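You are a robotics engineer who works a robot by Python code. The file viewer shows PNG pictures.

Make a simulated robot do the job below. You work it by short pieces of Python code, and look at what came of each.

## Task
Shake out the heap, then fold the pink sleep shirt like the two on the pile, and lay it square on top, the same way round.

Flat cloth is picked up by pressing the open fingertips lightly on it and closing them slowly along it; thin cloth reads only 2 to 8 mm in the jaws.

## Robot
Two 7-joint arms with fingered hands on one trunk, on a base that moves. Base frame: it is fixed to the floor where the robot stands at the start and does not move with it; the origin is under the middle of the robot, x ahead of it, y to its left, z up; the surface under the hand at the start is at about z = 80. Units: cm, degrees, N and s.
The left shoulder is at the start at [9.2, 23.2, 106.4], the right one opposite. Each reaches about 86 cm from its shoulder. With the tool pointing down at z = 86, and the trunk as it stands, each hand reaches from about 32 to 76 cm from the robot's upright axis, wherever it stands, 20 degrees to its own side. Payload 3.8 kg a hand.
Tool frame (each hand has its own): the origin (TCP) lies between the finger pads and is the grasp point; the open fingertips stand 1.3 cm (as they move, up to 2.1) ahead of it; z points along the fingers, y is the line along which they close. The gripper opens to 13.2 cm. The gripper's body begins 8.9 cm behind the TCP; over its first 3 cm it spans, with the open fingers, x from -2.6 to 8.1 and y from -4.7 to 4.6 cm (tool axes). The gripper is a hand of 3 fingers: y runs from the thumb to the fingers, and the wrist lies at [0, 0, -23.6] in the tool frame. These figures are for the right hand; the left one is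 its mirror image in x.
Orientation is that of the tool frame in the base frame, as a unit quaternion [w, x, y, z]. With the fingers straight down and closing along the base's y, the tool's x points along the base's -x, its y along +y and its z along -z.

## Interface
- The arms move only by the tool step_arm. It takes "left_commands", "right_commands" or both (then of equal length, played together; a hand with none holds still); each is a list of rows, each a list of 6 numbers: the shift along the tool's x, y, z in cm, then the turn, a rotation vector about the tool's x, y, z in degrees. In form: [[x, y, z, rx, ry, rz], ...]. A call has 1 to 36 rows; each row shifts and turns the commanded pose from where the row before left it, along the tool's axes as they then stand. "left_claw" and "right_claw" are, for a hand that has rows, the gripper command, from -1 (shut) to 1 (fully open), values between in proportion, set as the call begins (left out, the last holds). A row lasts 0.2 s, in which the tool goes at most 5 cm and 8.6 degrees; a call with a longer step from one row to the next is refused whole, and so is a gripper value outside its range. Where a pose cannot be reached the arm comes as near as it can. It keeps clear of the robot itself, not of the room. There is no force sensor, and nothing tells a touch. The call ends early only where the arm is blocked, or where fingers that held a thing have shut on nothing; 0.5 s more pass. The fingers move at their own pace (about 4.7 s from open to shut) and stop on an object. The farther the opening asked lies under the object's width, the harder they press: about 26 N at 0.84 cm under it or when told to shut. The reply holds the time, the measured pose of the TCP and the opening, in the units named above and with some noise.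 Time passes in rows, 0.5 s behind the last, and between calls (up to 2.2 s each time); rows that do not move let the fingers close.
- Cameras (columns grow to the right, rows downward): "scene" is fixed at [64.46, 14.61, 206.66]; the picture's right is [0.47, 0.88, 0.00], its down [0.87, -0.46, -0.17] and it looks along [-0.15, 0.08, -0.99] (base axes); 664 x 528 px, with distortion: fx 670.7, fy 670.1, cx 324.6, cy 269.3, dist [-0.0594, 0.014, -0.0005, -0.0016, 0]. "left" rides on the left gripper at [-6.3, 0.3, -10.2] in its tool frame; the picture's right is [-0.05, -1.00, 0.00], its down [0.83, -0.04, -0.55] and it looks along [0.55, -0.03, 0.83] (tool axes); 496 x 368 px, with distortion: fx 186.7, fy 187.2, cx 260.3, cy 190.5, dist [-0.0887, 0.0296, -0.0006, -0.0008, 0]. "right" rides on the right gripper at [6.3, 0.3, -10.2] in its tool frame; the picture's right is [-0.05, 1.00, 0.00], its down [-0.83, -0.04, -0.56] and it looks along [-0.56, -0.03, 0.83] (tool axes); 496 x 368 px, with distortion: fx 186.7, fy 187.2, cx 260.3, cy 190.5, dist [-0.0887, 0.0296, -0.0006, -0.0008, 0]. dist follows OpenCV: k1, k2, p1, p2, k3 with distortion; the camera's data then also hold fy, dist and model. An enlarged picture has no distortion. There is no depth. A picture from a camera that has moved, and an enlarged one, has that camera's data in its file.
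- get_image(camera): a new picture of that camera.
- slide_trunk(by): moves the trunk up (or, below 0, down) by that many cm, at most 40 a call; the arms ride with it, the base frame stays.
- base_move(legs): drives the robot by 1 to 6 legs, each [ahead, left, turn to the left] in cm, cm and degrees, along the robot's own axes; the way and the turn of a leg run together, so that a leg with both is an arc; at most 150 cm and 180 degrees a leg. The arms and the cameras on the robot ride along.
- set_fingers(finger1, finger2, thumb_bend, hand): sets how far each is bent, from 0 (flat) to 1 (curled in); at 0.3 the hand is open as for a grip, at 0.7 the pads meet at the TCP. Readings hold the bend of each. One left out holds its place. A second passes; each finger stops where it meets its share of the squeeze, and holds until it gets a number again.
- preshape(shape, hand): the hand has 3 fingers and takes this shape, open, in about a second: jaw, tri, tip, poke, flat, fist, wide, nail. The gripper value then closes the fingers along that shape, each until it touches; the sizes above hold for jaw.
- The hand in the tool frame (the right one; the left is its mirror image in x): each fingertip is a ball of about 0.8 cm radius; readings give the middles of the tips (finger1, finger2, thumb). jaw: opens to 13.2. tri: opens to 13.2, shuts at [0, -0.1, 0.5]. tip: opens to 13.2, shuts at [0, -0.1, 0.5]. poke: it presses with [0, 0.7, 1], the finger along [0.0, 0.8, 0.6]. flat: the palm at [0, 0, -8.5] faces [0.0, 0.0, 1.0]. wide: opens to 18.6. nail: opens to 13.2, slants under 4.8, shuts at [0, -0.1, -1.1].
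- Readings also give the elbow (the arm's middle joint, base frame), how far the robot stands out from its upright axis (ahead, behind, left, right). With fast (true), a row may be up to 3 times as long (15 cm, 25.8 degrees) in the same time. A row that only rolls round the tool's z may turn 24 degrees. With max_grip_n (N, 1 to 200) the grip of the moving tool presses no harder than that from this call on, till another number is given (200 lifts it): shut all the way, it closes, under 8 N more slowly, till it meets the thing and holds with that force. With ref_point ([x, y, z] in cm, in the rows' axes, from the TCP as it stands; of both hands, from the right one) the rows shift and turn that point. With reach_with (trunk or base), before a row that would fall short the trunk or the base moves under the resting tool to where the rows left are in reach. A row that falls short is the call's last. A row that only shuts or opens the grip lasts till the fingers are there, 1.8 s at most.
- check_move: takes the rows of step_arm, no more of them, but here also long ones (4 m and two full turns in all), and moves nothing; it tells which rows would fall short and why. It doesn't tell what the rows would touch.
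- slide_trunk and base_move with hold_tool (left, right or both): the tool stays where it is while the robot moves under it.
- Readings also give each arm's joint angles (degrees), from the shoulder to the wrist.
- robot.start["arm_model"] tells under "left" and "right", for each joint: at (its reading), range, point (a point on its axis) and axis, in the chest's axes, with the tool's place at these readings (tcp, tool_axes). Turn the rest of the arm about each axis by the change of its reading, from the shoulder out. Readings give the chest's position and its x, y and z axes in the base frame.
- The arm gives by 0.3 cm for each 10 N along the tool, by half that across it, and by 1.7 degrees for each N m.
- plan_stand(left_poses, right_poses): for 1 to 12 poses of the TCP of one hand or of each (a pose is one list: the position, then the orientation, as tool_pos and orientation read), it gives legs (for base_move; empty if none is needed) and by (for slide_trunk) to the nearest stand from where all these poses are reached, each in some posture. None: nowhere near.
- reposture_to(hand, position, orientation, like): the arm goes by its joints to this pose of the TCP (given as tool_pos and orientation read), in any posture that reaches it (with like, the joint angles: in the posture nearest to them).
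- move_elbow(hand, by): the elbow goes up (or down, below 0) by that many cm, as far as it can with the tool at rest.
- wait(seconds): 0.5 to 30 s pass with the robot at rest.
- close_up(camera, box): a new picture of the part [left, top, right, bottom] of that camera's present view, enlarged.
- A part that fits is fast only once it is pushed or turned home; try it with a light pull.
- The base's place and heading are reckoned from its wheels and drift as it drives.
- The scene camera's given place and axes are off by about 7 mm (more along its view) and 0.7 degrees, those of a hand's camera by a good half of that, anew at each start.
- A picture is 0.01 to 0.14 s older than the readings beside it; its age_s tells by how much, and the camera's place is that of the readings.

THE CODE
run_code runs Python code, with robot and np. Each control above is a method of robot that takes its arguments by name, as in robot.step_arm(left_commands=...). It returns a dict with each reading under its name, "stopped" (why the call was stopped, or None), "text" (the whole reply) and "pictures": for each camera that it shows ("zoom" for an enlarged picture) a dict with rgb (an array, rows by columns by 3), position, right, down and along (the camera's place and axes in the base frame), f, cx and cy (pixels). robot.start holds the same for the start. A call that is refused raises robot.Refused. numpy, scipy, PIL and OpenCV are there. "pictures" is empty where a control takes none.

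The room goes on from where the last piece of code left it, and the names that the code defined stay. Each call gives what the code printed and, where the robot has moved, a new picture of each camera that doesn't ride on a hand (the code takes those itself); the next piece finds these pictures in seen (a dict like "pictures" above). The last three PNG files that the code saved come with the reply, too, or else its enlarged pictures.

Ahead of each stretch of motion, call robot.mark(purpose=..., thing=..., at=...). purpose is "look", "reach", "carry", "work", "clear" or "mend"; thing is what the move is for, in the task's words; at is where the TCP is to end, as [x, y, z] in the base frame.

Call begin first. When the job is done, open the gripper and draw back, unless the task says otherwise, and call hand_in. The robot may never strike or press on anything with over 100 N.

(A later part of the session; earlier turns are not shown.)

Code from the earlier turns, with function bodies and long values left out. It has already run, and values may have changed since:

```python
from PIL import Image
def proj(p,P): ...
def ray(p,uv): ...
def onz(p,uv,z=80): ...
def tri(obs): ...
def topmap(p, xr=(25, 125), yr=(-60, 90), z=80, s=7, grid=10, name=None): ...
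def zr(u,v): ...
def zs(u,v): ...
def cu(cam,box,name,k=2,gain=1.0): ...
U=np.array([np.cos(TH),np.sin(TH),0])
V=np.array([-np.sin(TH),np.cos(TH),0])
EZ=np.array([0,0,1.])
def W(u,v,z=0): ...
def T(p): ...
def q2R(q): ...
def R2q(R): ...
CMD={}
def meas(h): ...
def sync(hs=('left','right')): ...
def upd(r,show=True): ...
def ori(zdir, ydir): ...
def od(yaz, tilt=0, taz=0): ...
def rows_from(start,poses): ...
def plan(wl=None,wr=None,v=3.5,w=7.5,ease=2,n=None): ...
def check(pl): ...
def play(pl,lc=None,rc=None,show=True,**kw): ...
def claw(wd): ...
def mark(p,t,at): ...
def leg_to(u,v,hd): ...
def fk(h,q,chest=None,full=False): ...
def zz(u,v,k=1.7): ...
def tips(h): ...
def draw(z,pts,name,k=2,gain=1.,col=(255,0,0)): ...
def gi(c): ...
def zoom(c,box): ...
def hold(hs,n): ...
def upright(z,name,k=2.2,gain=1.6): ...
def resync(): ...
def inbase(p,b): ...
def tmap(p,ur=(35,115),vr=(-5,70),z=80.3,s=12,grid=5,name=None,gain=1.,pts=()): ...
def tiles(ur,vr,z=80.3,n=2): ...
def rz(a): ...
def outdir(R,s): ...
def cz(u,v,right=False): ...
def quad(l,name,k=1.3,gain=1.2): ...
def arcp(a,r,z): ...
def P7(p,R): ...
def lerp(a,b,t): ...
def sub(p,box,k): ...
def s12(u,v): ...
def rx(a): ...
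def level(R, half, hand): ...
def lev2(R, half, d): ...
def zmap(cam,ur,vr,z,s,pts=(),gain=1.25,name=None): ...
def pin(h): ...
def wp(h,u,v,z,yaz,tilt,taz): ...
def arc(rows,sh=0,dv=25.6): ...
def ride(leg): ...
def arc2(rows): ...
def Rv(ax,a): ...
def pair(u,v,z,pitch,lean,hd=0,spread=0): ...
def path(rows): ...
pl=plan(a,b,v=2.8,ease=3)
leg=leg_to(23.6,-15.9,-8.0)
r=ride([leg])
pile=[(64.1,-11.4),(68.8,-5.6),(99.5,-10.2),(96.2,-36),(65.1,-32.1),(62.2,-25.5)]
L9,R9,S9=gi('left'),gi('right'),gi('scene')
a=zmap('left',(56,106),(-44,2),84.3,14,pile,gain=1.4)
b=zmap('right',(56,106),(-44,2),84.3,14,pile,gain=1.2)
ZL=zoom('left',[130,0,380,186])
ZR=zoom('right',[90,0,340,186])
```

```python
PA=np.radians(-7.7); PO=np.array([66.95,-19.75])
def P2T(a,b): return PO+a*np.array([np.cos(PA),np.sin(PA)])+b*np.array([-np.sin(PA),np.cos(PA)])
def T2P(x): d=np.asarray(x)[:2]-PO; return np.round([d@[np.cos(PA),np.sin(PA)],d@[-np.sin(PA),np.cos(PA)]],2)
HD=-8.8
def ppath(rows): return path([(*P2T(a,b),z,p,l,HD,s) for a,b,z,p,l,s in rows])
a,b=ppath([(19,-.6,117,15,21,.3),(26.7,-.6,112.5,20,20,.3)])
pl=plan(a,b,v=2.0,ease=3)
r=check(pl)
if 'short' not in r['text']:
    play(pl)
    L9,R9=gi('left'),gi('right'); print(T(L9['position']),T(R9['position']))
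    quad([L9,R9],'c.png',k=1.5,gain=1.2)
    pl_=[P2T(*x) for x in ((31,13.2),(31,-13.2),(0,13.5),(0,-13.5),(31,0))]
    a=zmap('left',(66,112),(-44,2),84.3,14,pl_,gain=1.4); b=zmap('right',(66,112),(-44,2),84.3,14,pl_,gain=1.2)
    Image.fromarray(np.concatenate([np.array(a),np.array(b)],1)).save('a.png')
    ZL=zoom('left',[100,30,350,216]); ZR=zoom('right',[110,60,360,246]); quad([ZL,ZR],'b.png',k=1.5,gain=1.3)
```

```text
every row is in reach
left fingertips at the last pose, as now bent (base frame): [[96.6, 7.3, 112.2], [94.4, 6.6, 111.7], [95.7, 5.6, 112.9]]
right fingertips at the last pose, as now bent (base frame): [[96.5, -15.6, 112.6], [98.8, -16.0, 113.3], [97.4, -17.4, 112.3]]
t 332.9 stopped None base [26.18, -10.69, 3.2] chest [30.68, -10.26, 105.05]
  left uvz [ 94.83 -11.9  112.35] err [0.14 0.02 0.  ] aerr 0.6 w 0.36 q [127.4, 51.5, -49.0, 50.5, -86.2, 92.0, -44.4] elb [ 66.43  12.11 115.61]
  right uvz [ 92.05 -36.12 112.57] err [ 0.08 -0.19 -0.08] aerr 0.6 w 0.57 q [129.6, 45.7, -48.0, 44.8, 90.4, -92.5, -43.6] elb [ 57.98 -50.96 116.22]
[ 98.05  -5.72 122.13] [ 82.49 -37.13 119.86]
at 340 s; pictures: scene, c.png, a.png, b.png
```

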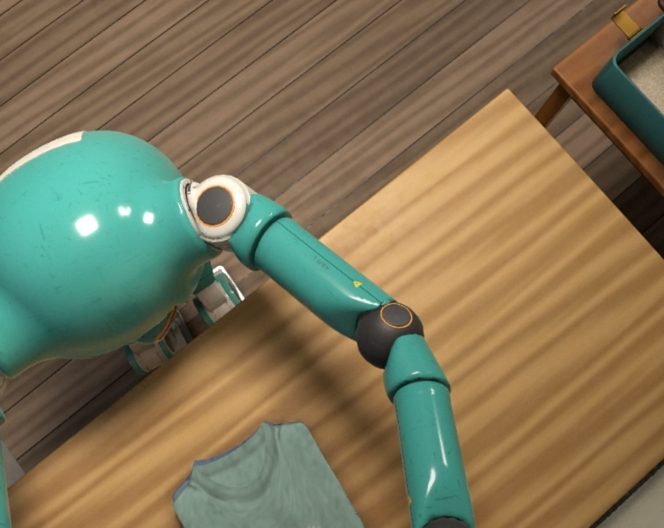

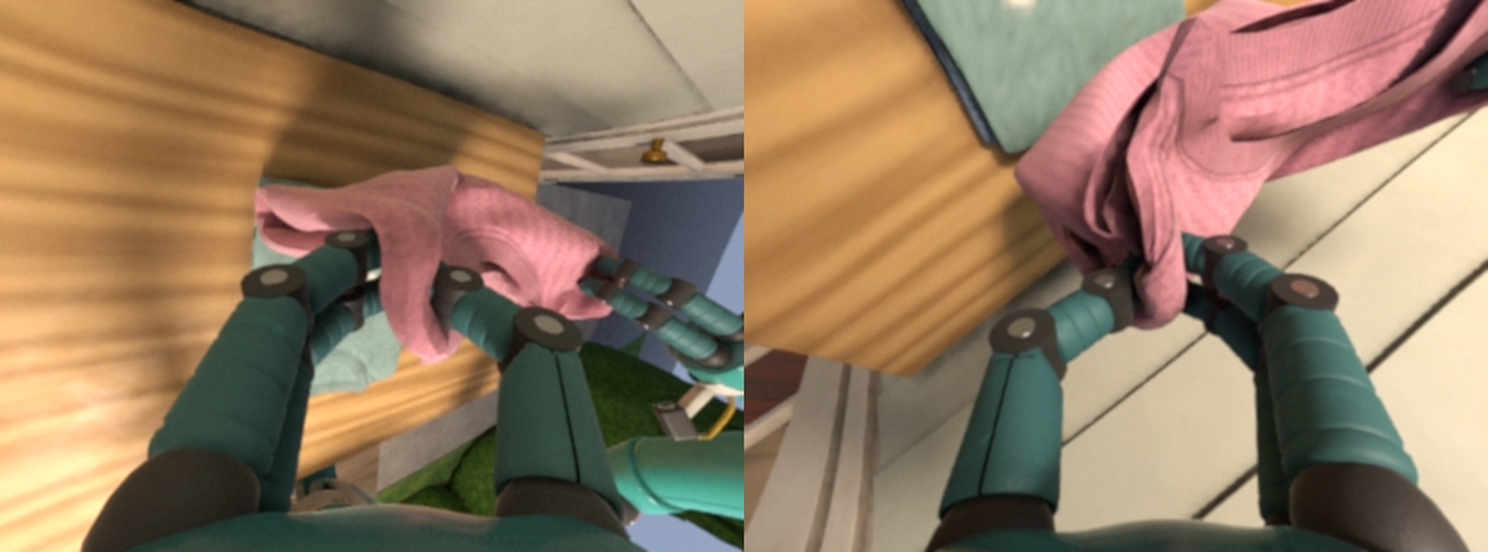

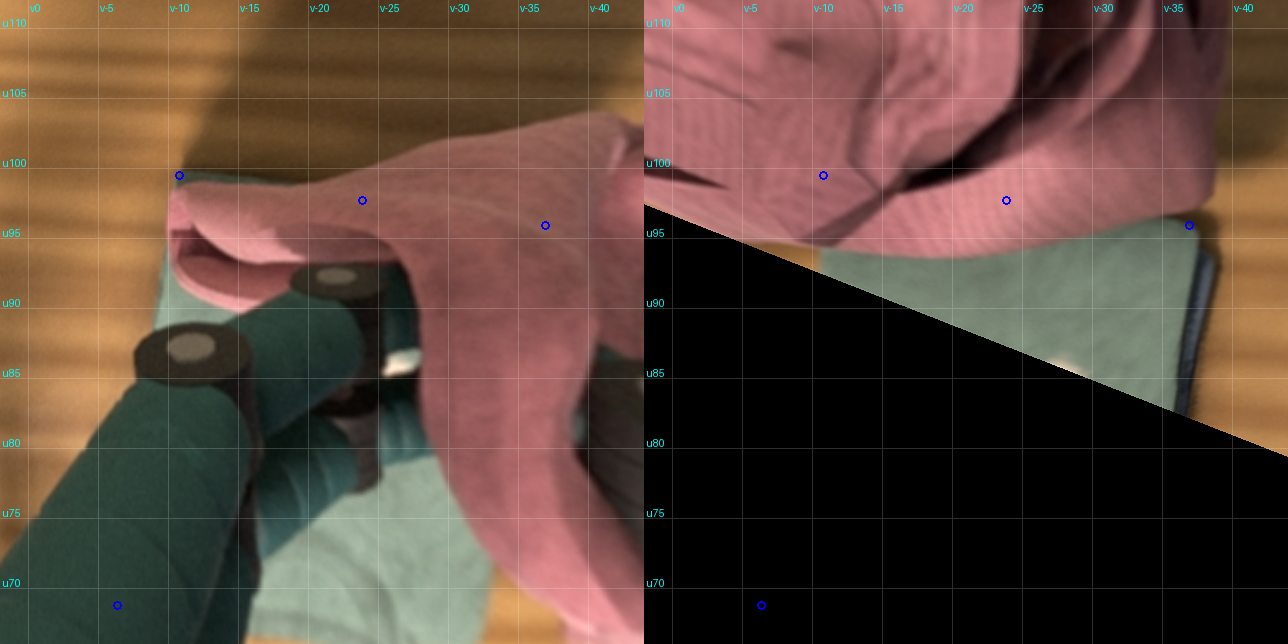

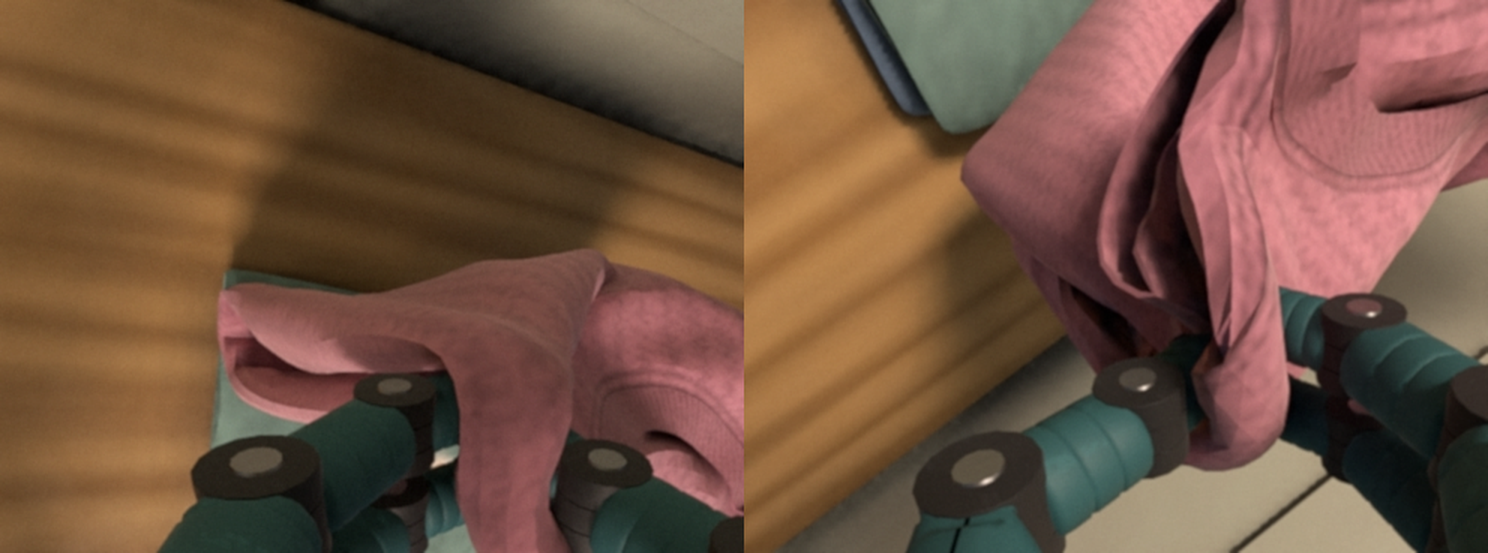

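```python
HD=-9.5
a,b=ppath([(26.8,-.6,110,20,20,.3),(24.3,-.6,107.8,19,20,.3),(19.5,-.6,104.3,15,19,.3),(14.5,-.6,100,11,18,.3)])
pl=plan(a,b,v=1.6,ease=2)
r=check(pl)
def look(ur=(60,106)):
    global L9,R9
    L9,R9=gi('left'),gi('right'); print(T(L9['position']),T(R9['position']))
    quad([L9,R9],'c.png',k=1.5,gain=1.2)
    pl_=[P2T(*x) for x in ((31,13.2),(31,-13.2),(0,13.5),(0,-13.5),(31,0))]
    a=zmap('left',ur,(-44,2),85,14,pl_,gain=1.3); b=zmap('right',ur,(-44,2),85,14,pl_,gain=1.2)
    Image.fromarray(np.concatenate([np.array(a),np.array(b)],1)).save('a.png')
    TP=tiles((55,100),(-42,2)); tmap(TP,ur=(54,102),vr=(-45,3),z=85,s=17,name='b.png',gain=1.1,pts=[x+[0,.9] for x in pl_])
if 'short' not in r['text']:
    play(pl); look()
```

```text
every row is in reach
left fingertips at the last pose, as now bent (base frame): [[84.6, 6.4, 99.5], [82.3, 5.7, 99.3], [83.8, 4.9, 100.2]]
right fingertips at the last pose, as now bent (base frame): [[84.2, -16.4, 100.2], [86.5, -16.9, 100.5], [85.0, -18.2, 99.8]]
t 346.9 stopped None base [26.18, -10.69, 3.2] chest [30.64, -10.29, 105.24]
  left uvz [ 82.98 -10.37  99.8 ] err [ 0.23 -0.06 -0.05] aerr 0.6 w 0.36 q [106.3, 67.4, -46.0, 94.4, -80.0, 86.3, -21.3] elb [ 63.9   22.49 108.5 ]
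  right uvz [ 79.74 -34.56 100.18] err [ 0.01 -0.29  0.03] aerr 0.3 w 0.57 q [108.3, 63.3, -46.5, 93.7, 97.4, -87.0, -15.7] elb [ 53.14 -61.71 108.49]
[ 87.62  -4.73 109.29] [ 71.41 -35.33 108.86]
at 347 s; pictures: scene, c.png, a.png, b.png
```

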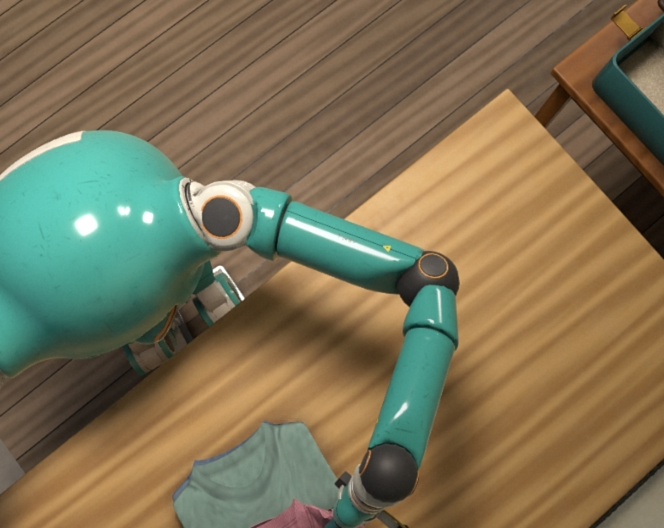

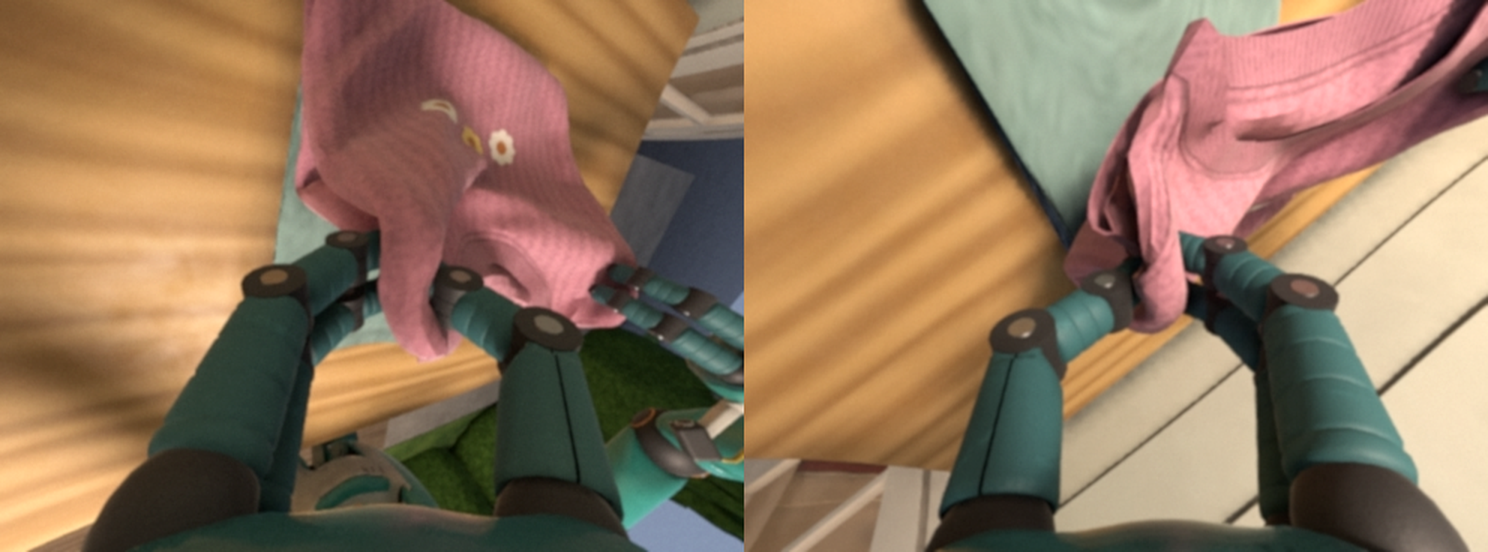

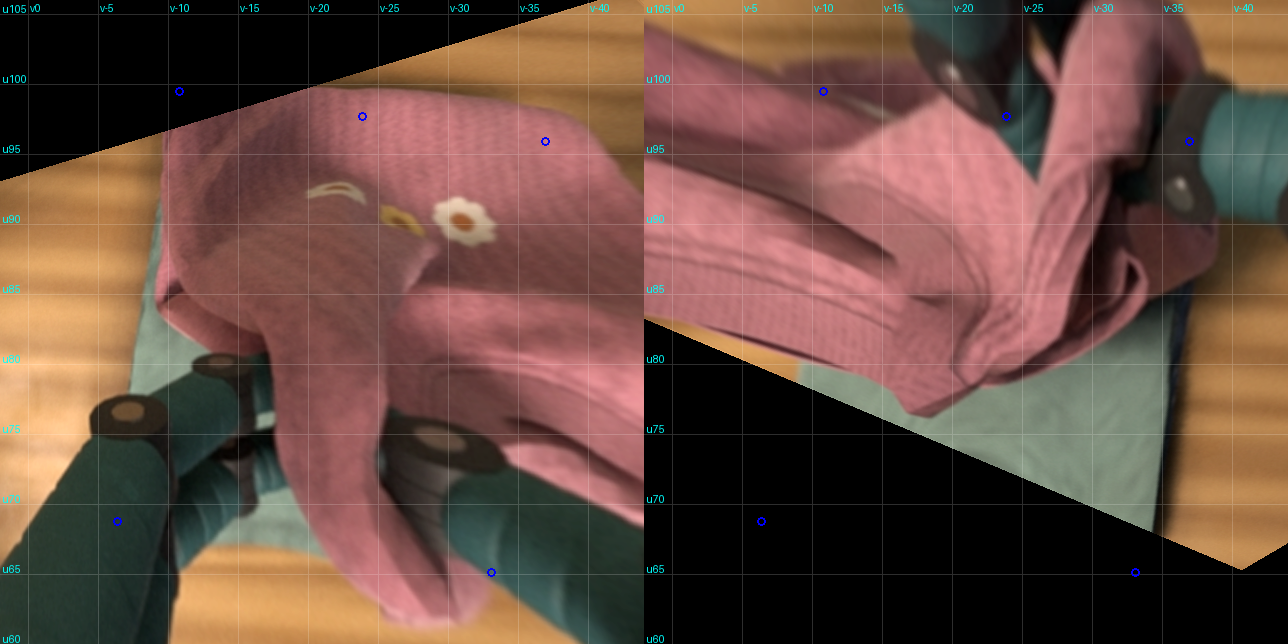

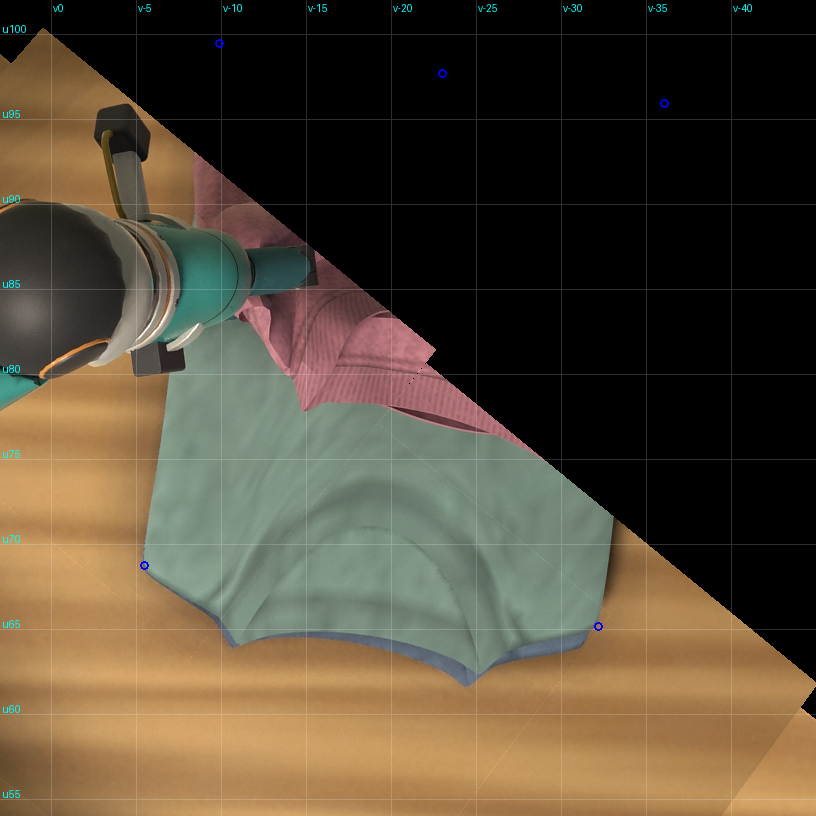

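```python
a,b=ppath([(9.3,-.4,94.8,7,14,.25),(5.5,-.25,90.5,3,10,.2),(3.4,-.2,88,0,7,.15)])
pl=plan(a,b,v=1.6,ease=2)
r=check(pl)
if 'short' not in r['text']:
    play(pl); look(ur=(56,104))
```

```text
every row is in reach
left fingertips at the last pose, as now bent (base frame): [[73.5, 6.1, 87.2], [71.2, 5.3, 87.4], [72.9, 4.4, 87.8]]
right fingertips at the last pose, as now bent (base frame): [[73.1, -16.6, 88.0], [75.4, -17.1, 88.1], [73.8, -18.5, 87.9]]
t 350.3 stopped None base [26.18, -10.69, 3.2] chest [30.71, -10.28, 105.11]
  left uvz [72.1  -8.59 87.76] err [ 0.33 -0.02 -0.09] aerr 0.3 w 0.34 q [98.0, 70.6, -52.8, 116.4, -82.6, 86.4, -3.9] elb [ 62.66  24.9  105.39]
  right uvz [ 68.75 -32.52  88.17] err [-0.06 -0.28  0.02] aerr 0.4 w 0.57 q [101.3, 64.8, -54.4, 115.1, 95.5, -87.7, 3.0] elb [ 52.15 -63.05 105.22]
[78.28 -4.96 97.41] [ 62.52 -31.62  98.45]
at 355 s; pictures: scene, c.png, a.png, b.png
```

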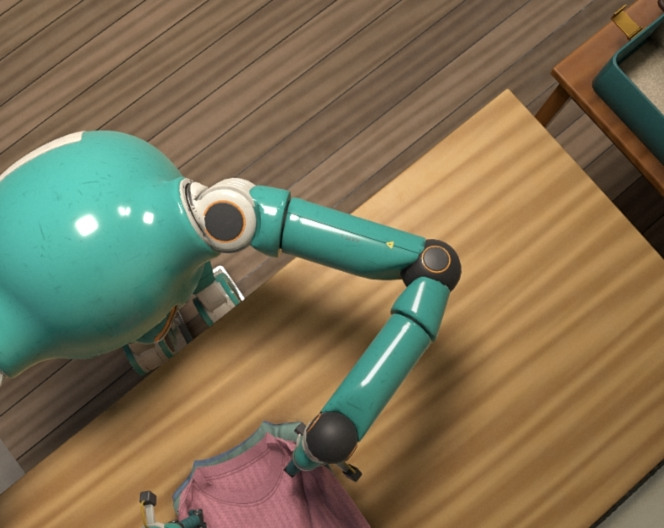

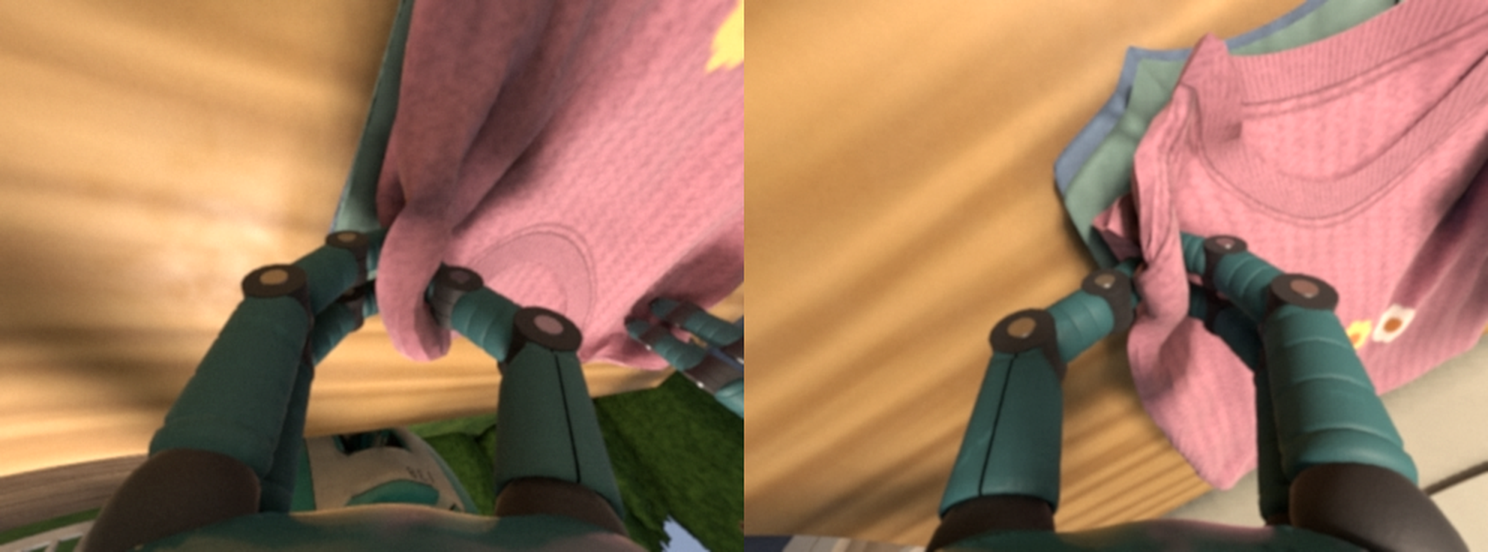

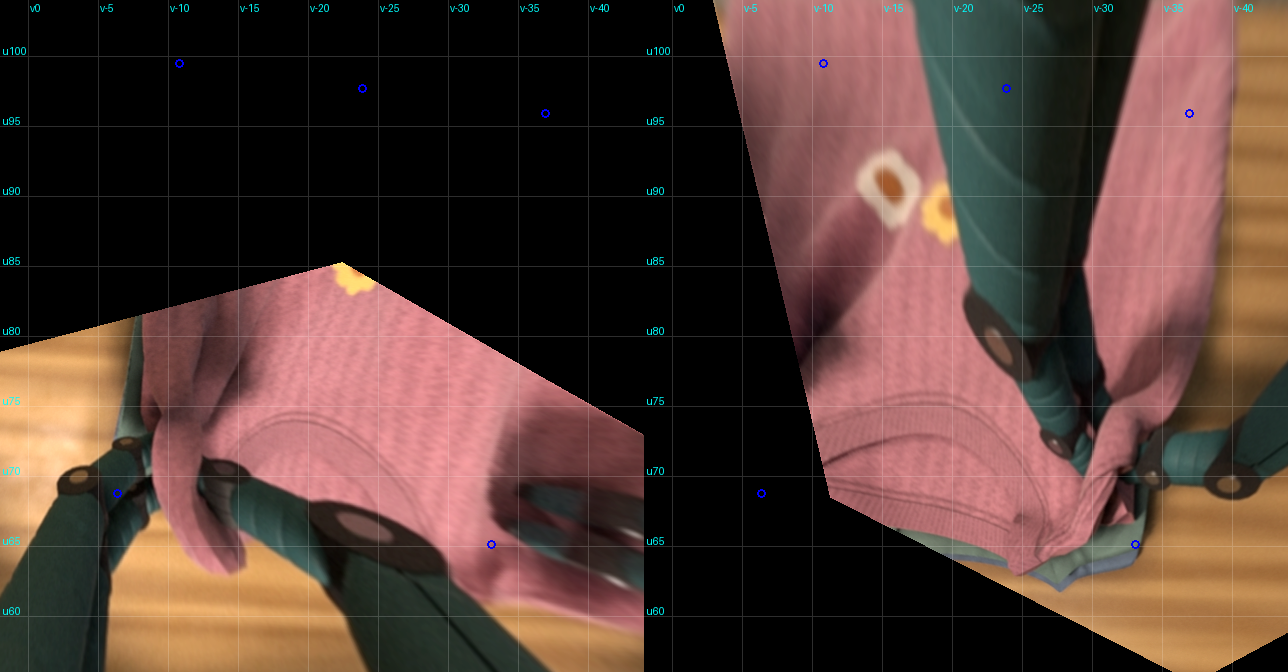

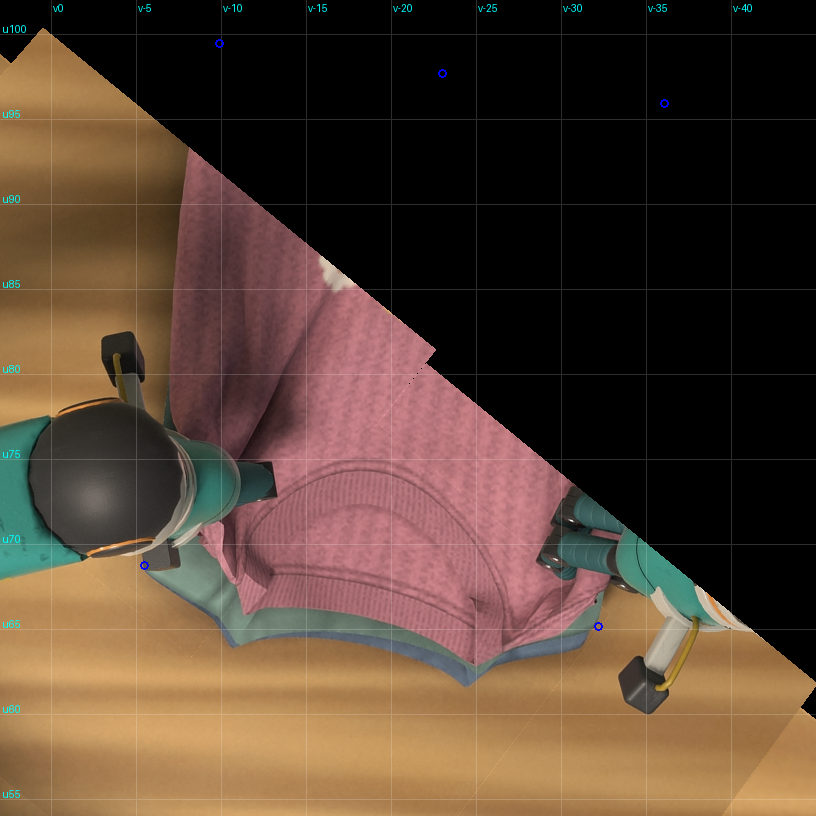

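```python
for z in (84,85,86,87):
    print(z,[T2P(T(onz(R9,[zz(x-744,y,1.5)],z)[0])) for x,y in ((1228,488),(1250,470),(1380,393),(1470,350))])
Z=zoom('right',[250,190,496,368]); draw(Z,[W(*P2T(31,b),z) for b in (-13.5,0,13.5) for z in (84.3,86.5)],'a.png',k=2,gain=1.2)
```

```text
84 [array([ 44.69, -14.07]), array([ 42.1, -10.2]), array([38.82,  9.46]), array([39.28, 22.69])]
85 [array([ 41.4 , -13.95]), array([ 39.  , -10.35]), array([35.94,  7.95]), array([36.37, 20.27])]
86 [array([ 38.12, -13.83]), array([ 35.89, -10.5 ]), array([33.06,  6.44]), array([33.45, 17.84])]
87 [array([ 34.83, -13.71]), array([ 32.78, -10.65]), array([30.18,  4.93]), array([30.54, 15.42])]
at 355 s; pictures: a.png
```

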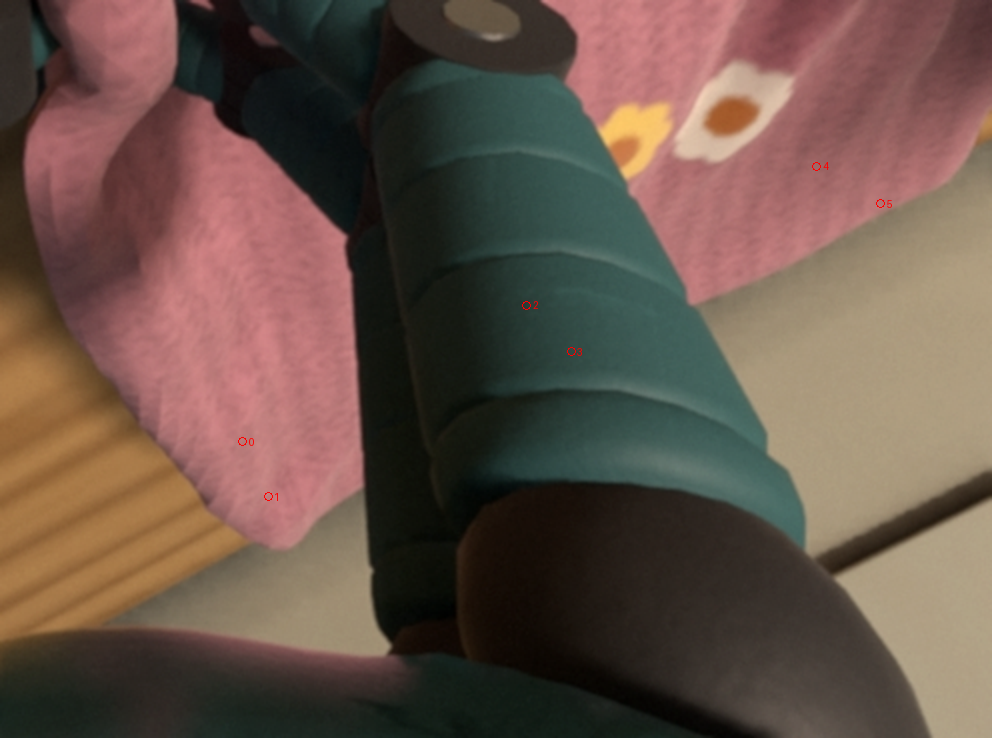

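```python
ax=W(np.cos(PA),np.sin(PA)); lat=W(-np.sin(PA),np.cos(PA))
pL,RL=CMD['left']; pR,RR=CMD['right']
qL=pL-ax*1.3+lat*.15; qL[2]=86.4; qR=pR-ax*.4; qR[2]=86.7
pl=plan([(pL-ax*.9-EZ*.4,RL),(qL,RL)],[(pR-ax*.3-EZ*.4,RR),(qR,RR)],v=1.0,ease=1)
r=check(pl)
if 'short' not in r['text']:
    play(pl)
    TP=tiles((55,100),(-42,2)); tmap(TP,ur=(54,102),vr=(-45,3),z=85,s=17,name='b.png',gain=1.1)
    quad([gi('left'),gi('right')],'c.png',k=1.5,gain=1.2)
```

```text
every row is in reach
left fingertips at the last pose, as now bent (base frame): [[72.2, 6.2, 85.8], [69.9, 5.4, 85.9], [71.6, 4.4, 86.4]]
right fingertips at the last pose, as now bent (base frame): [[72.6, -16.7, 86.5], [75.0, -17.1, 86.6], [73.4, -18.5, 86.3]]
t 355.6 stopped None base [26.18, -10.69, 3.2] chest [30.69, -10.27, 105.11]
  left uvz [70.76 -8.32 86.33] err [ 0.26 -0.08 -0.07] aerr 0.4 w 0.34 q [95.9, 71.7, -53.0, 119.9, -84.0, 84.6, -2.3] elb [ 62.1   25.64 104.91]
  right uvz [ 68.39 -32.43  86.8 ] err [-0.03 -0.24  0.1 ] aerr 0.3 w 0.57 q [99.7, 64.9, -55.0, 116.4, 94.0, -86.4, 3.4] elb [ 51.93 -63.21 104.5 ]
at 357 s; pictures: scene, b.png, c.png
```

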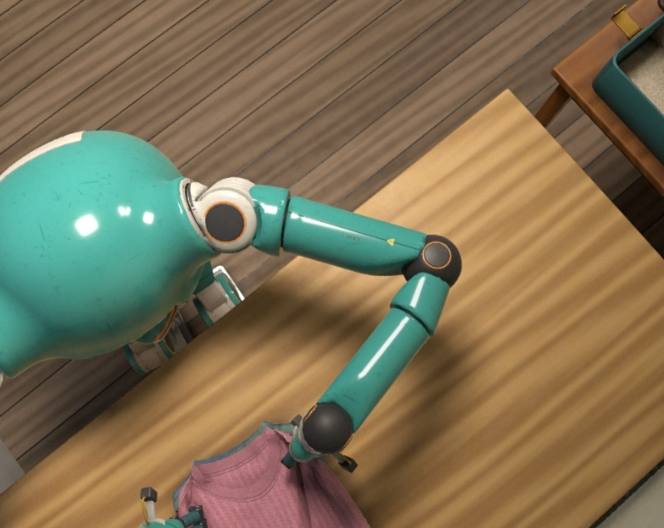

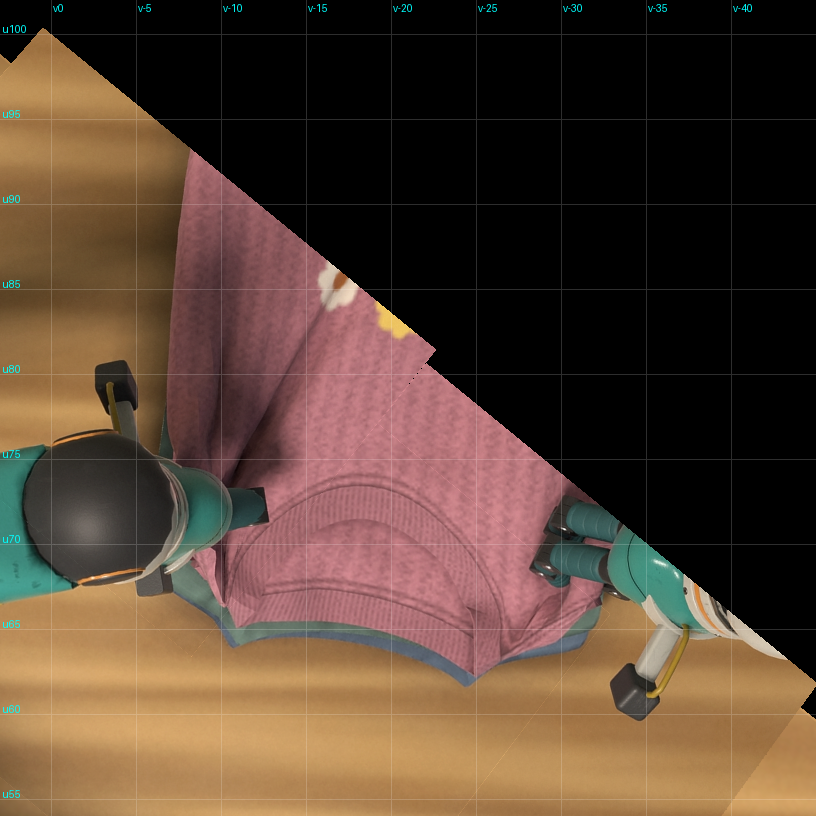

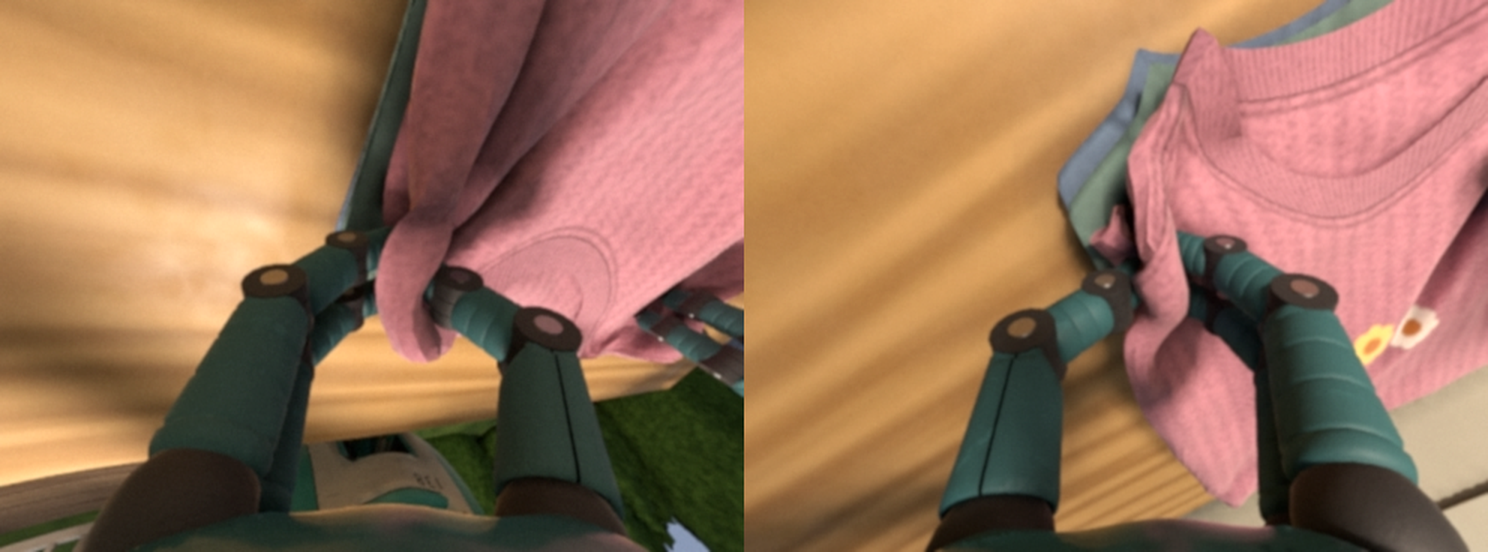

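```python
mark('clear','folded pink sleep shirt',qL+lat*3+EZ*8)
pl={'left':[],'right':[]}
for k in range(10):
    f=min(1,(k+1)/9.)
    pl['left'].append((qL+lat*2.7*f+EZ*.15*f,RL)); pl['right'].append((qR-lat*2.5*f+EZ*.15*f,RR))
r=check(pl)
if 'short' not in r['text']:
    play(pl,lc=claw(5.2),rc=claw(5.0))
    TP=tiles((55,100),(-42,2)); tmap(TP,ur=(54,102),vr=(-45,3),z=85,s=17,name='b.png',gain=1.1)
    quad([gi('left'),gi('right')],'c.png',k=1.5,gain=1.2)
    print(T(tips('left')),T(tips('right')))
```

```text
every row is in reach
left fingertips at the last pose, as now bent (base frame): [[72.0, 8.9, 85.9], [69.7, 8.1, 86.1], [71.3, 7.2, 86.6]]
right fingertips at the last pose, as now bent (base frame): [[72.8, -19.2, 86.7], [75.2, -19.6, 86.8], [73.5, -21.0, 86.5]]
t 359.7 stopped None base [26.18, -10.69, 3.2] chest [30.69, -10.28, 105.11]
  left uvz [71.1  -5.57 86.44] err [ 0.23 -0.   -0.11] aerr 0.3 w 5.29 q [93.5, 76.3, -51.4, 120.3, -82.0, 83.9, -6.4] elb [ 60.46  27.72 105.39]
  right uvz [ 68.03 -34.94  86.86] err [-0.05 -0.27  0.01] aerr 0.4 w 4.98 q [97.7, 69.0, -53.5, 117.2, 95.5, -86.1, 0.1] elb [ 50.17 -64.8  104.79]
[[71.73 -2.25 85.16]
 [69.41 -2.6  85.23]
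 [71.68 -8.96 86.83]] [[ 68.47 -31.4   87.18]
 [ 70.6  -32.55  87.05]
 [ 66.47 -37.81  85.64]]
at 360 s; pictures: scene, b.png, c.png
```

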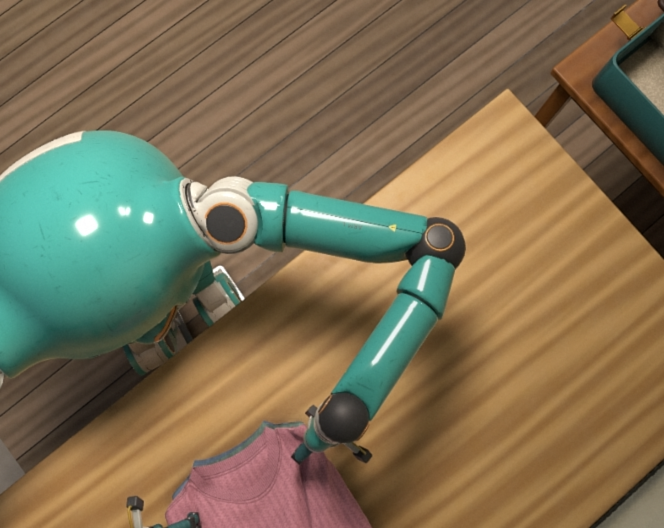

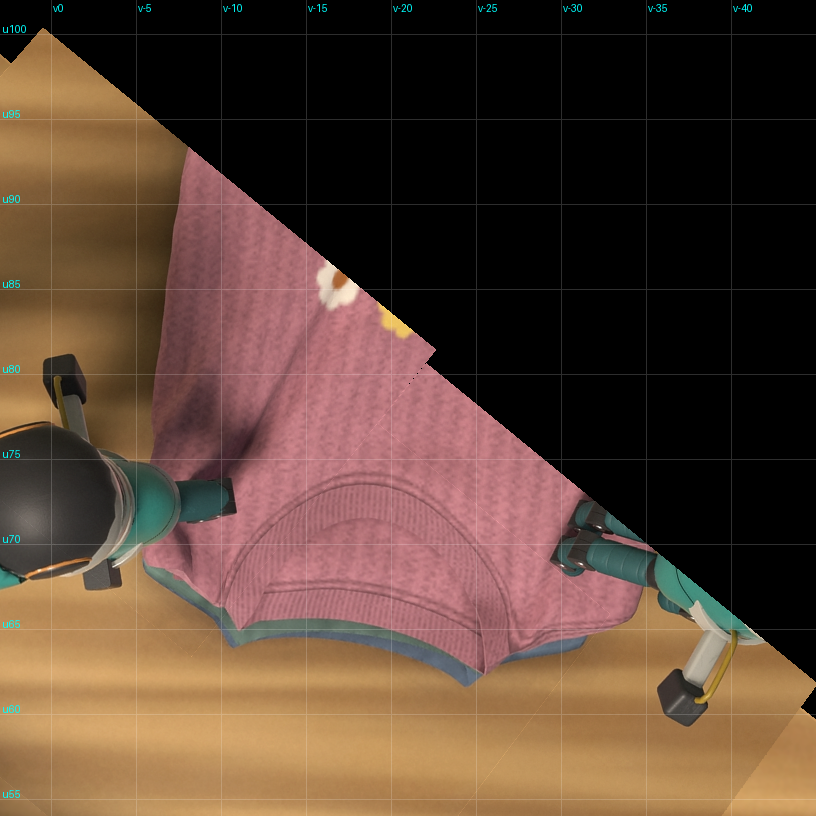

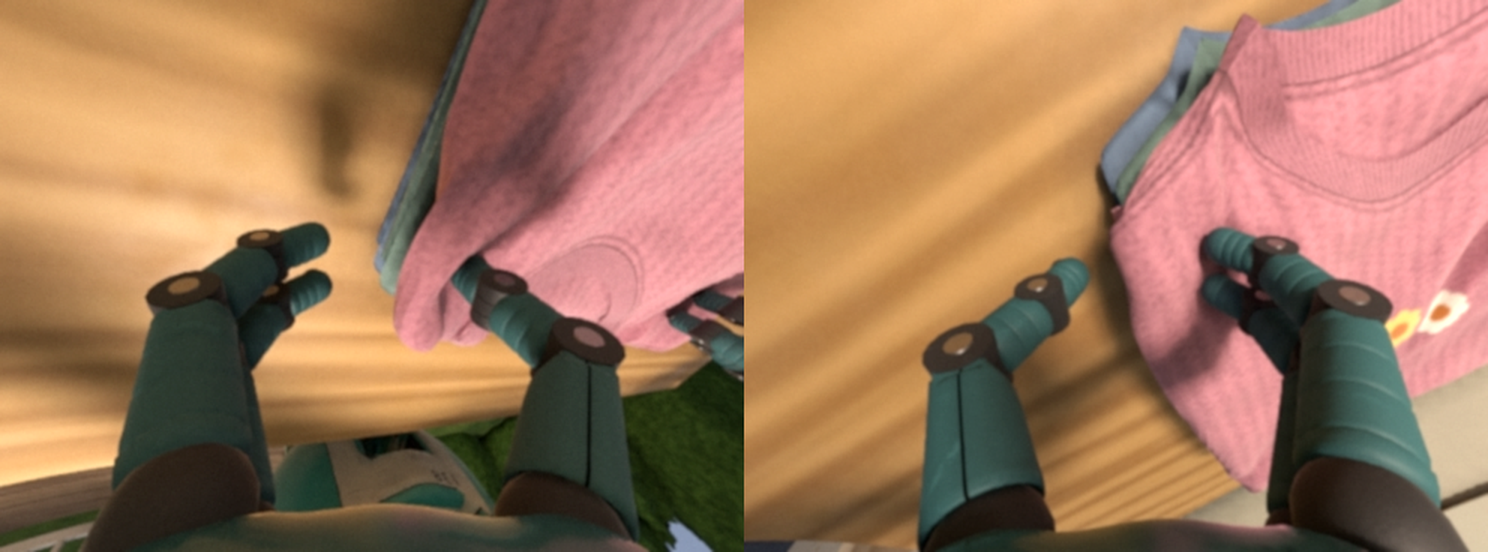

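```python
pL,RL=CMD['left']; pR,RR=CMD['right']
pl=plan([(pL+lat*1.4+EZ*.1,RL),(pL+lat*2.6+EZ*.8,RL),(pL+lat*3.3+EZ*3,RL),(pL+lat*3.5+EZ*7,RL)],
        [(pR+EZ*.3,RR),(pR-lat*.2+EZ*1.2,RR),(pR-lat*.6+EZ*3.3,RR),(pR-lat*1.5+EZ*7,RR)],v=1.4,ease=1.5)
r=check(pl)
if 'short' not in r['text']:
    play(pl)
    TP=tiles((55,100),(-42,2)); tmap(TP,ur=(54,102),vr=(-45,3),z=85,s=17,name='b.png',gain=1.1)
    quad([gi('left'),gi('right')],'c.png',k=1.5,gain=1.2)
```

```text
every row is in reach
left fingertips at the last pose, as now bent (base frame): [[70.5, 15.4, 92.1], [68.3, 14.6, 92.2], [71.7, 8.8, 93.9]]
right fingertips at the last pose, as now bent (base frame): [[73.5, -18.7, 94.2], [75.8, -19.4, 94.1], [72.8, -25.3, 92.7]]
t 362.4 stopped None base [26.18, -10.69, 3.2] chest [30.69, -10.28, 105.15]
  left uvz [71.49 -2.12 93.5 ] err [ 0.15 -0.02 -0.05] aerr 0.6 w 5.29 q [98.0, 82.2, -45.6, 117.5, -72.8, 91.1, -10.9] elb [ 58.68  29.41 108.7 ]
  right uvz [ 67.9  -36.42  93.89] err [ 0.02 -0.27  0.04] aerr 0.4 w 4.98 q [104.5, 71.8, -49.9, 114.2, 103.9, -92.5, -1.4] elb [ 49.61 -65.1  108.29]
at 362 s; pictures: scene, b.png, c.png
```

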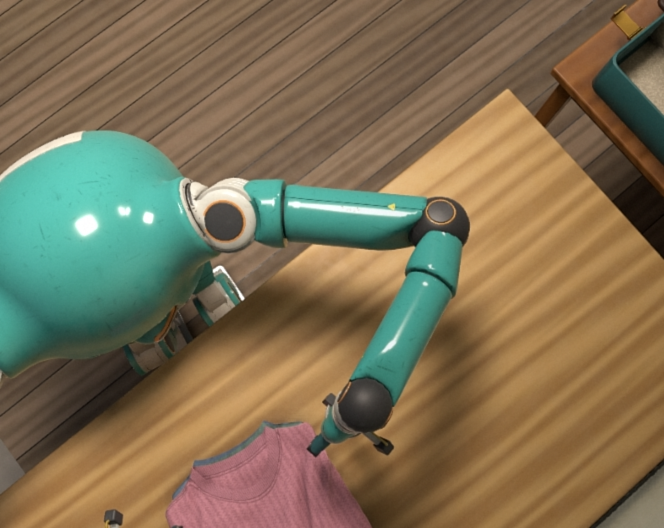

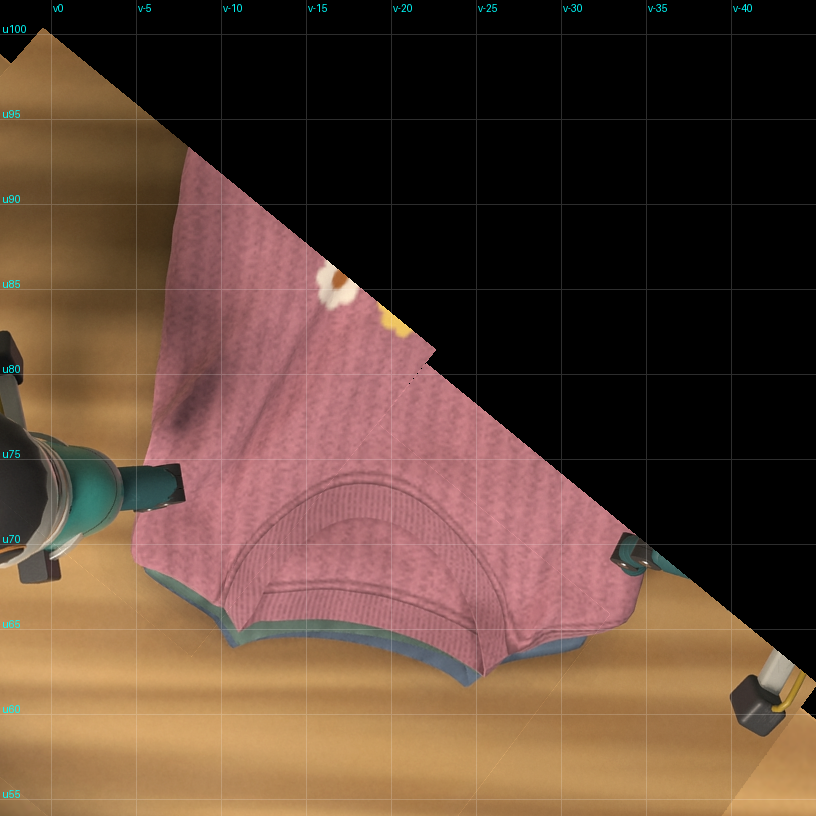

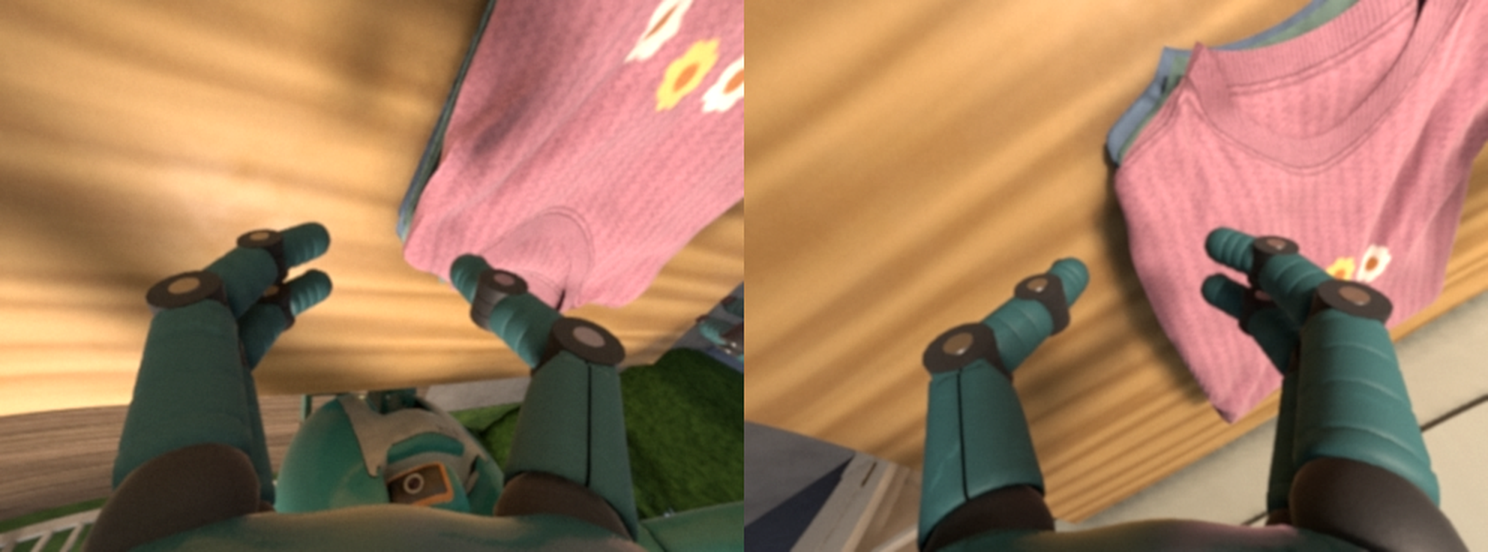

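```python
RLf=Rv(EZ,-8)*Rv(-V,22)*Rv(U,-25)*od(100); RRf=Rv(EZ,-8)*Rv(U,8)*od(100)
mark('clear','folded pink sleep shirt',W(76,4,110))
pl=plan([(W(76,4,110),RLf)],[(W(67,-37,111),RRf)],v=3,ease=2)
r=check(pl)
if 'short' not in r['text']:
    play(pl,lc=1,rc=1)
    L9,R9=gi('left'),gi('right'); print(T(L9['position']),T(R9['position']))
    quad([L9,R9],'c.png',k=1.5,gain=1.2)
    pl_=[P2T(*x) for x in ((31,13.2),(31,-13.2),(0,13.5),(0,-13.5),(31,0))]
    a=zmap('left',(58,106),(-44,2),86,14,pl_,gain=1.3); b=zmap('right',(58,106),(-44,2),86,14,pl_,gain=1.2)
    Image.fromarray(np.concatenate([np.array(a),np.array(b)],1)).save('a.png')
```

```text
every row is in reach
left fingertips at the last pose, as now bent (base frame): [[74.9, 22.0, 108.4], [72.6, 21.5, 107.6], [74.1, 15.6, 111.2]]
right fingertips at the last pose, as now bent (base frame): [[71.1, -20.2, 110.9], [73.4, -19.6, 111.0], [73.8, -26.4, 110.2]]
t 364.7 stopped None base [26.18, -10.69, 3.2] chest [30.69, -10.28, 105.13]
  left uvz [ 76.     3.98 109.96] err [-0.   -0.02 -0.04] aerr 0.5 w 13.21 q [101.6, 96.7, -32.1, 105.7, -62.9, 88.0, -38.7] elb [ 52.22  33.35 113.41]
  right uvz [ 67.07 -37.18 111.08] err [ 0.07 -0.18  0.08] aerr 0.2 w 13.17 q [136.9, 68.9, -63.1, 93.8, 120.7, -109.4, -33.9] elb [ 50.01 -60.59 119.99]
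[ 79.16   9.16 120.3 ] [ 60.5  -38.43 121.11]
at 365 s; pictures: scene, c.png, a.png
```

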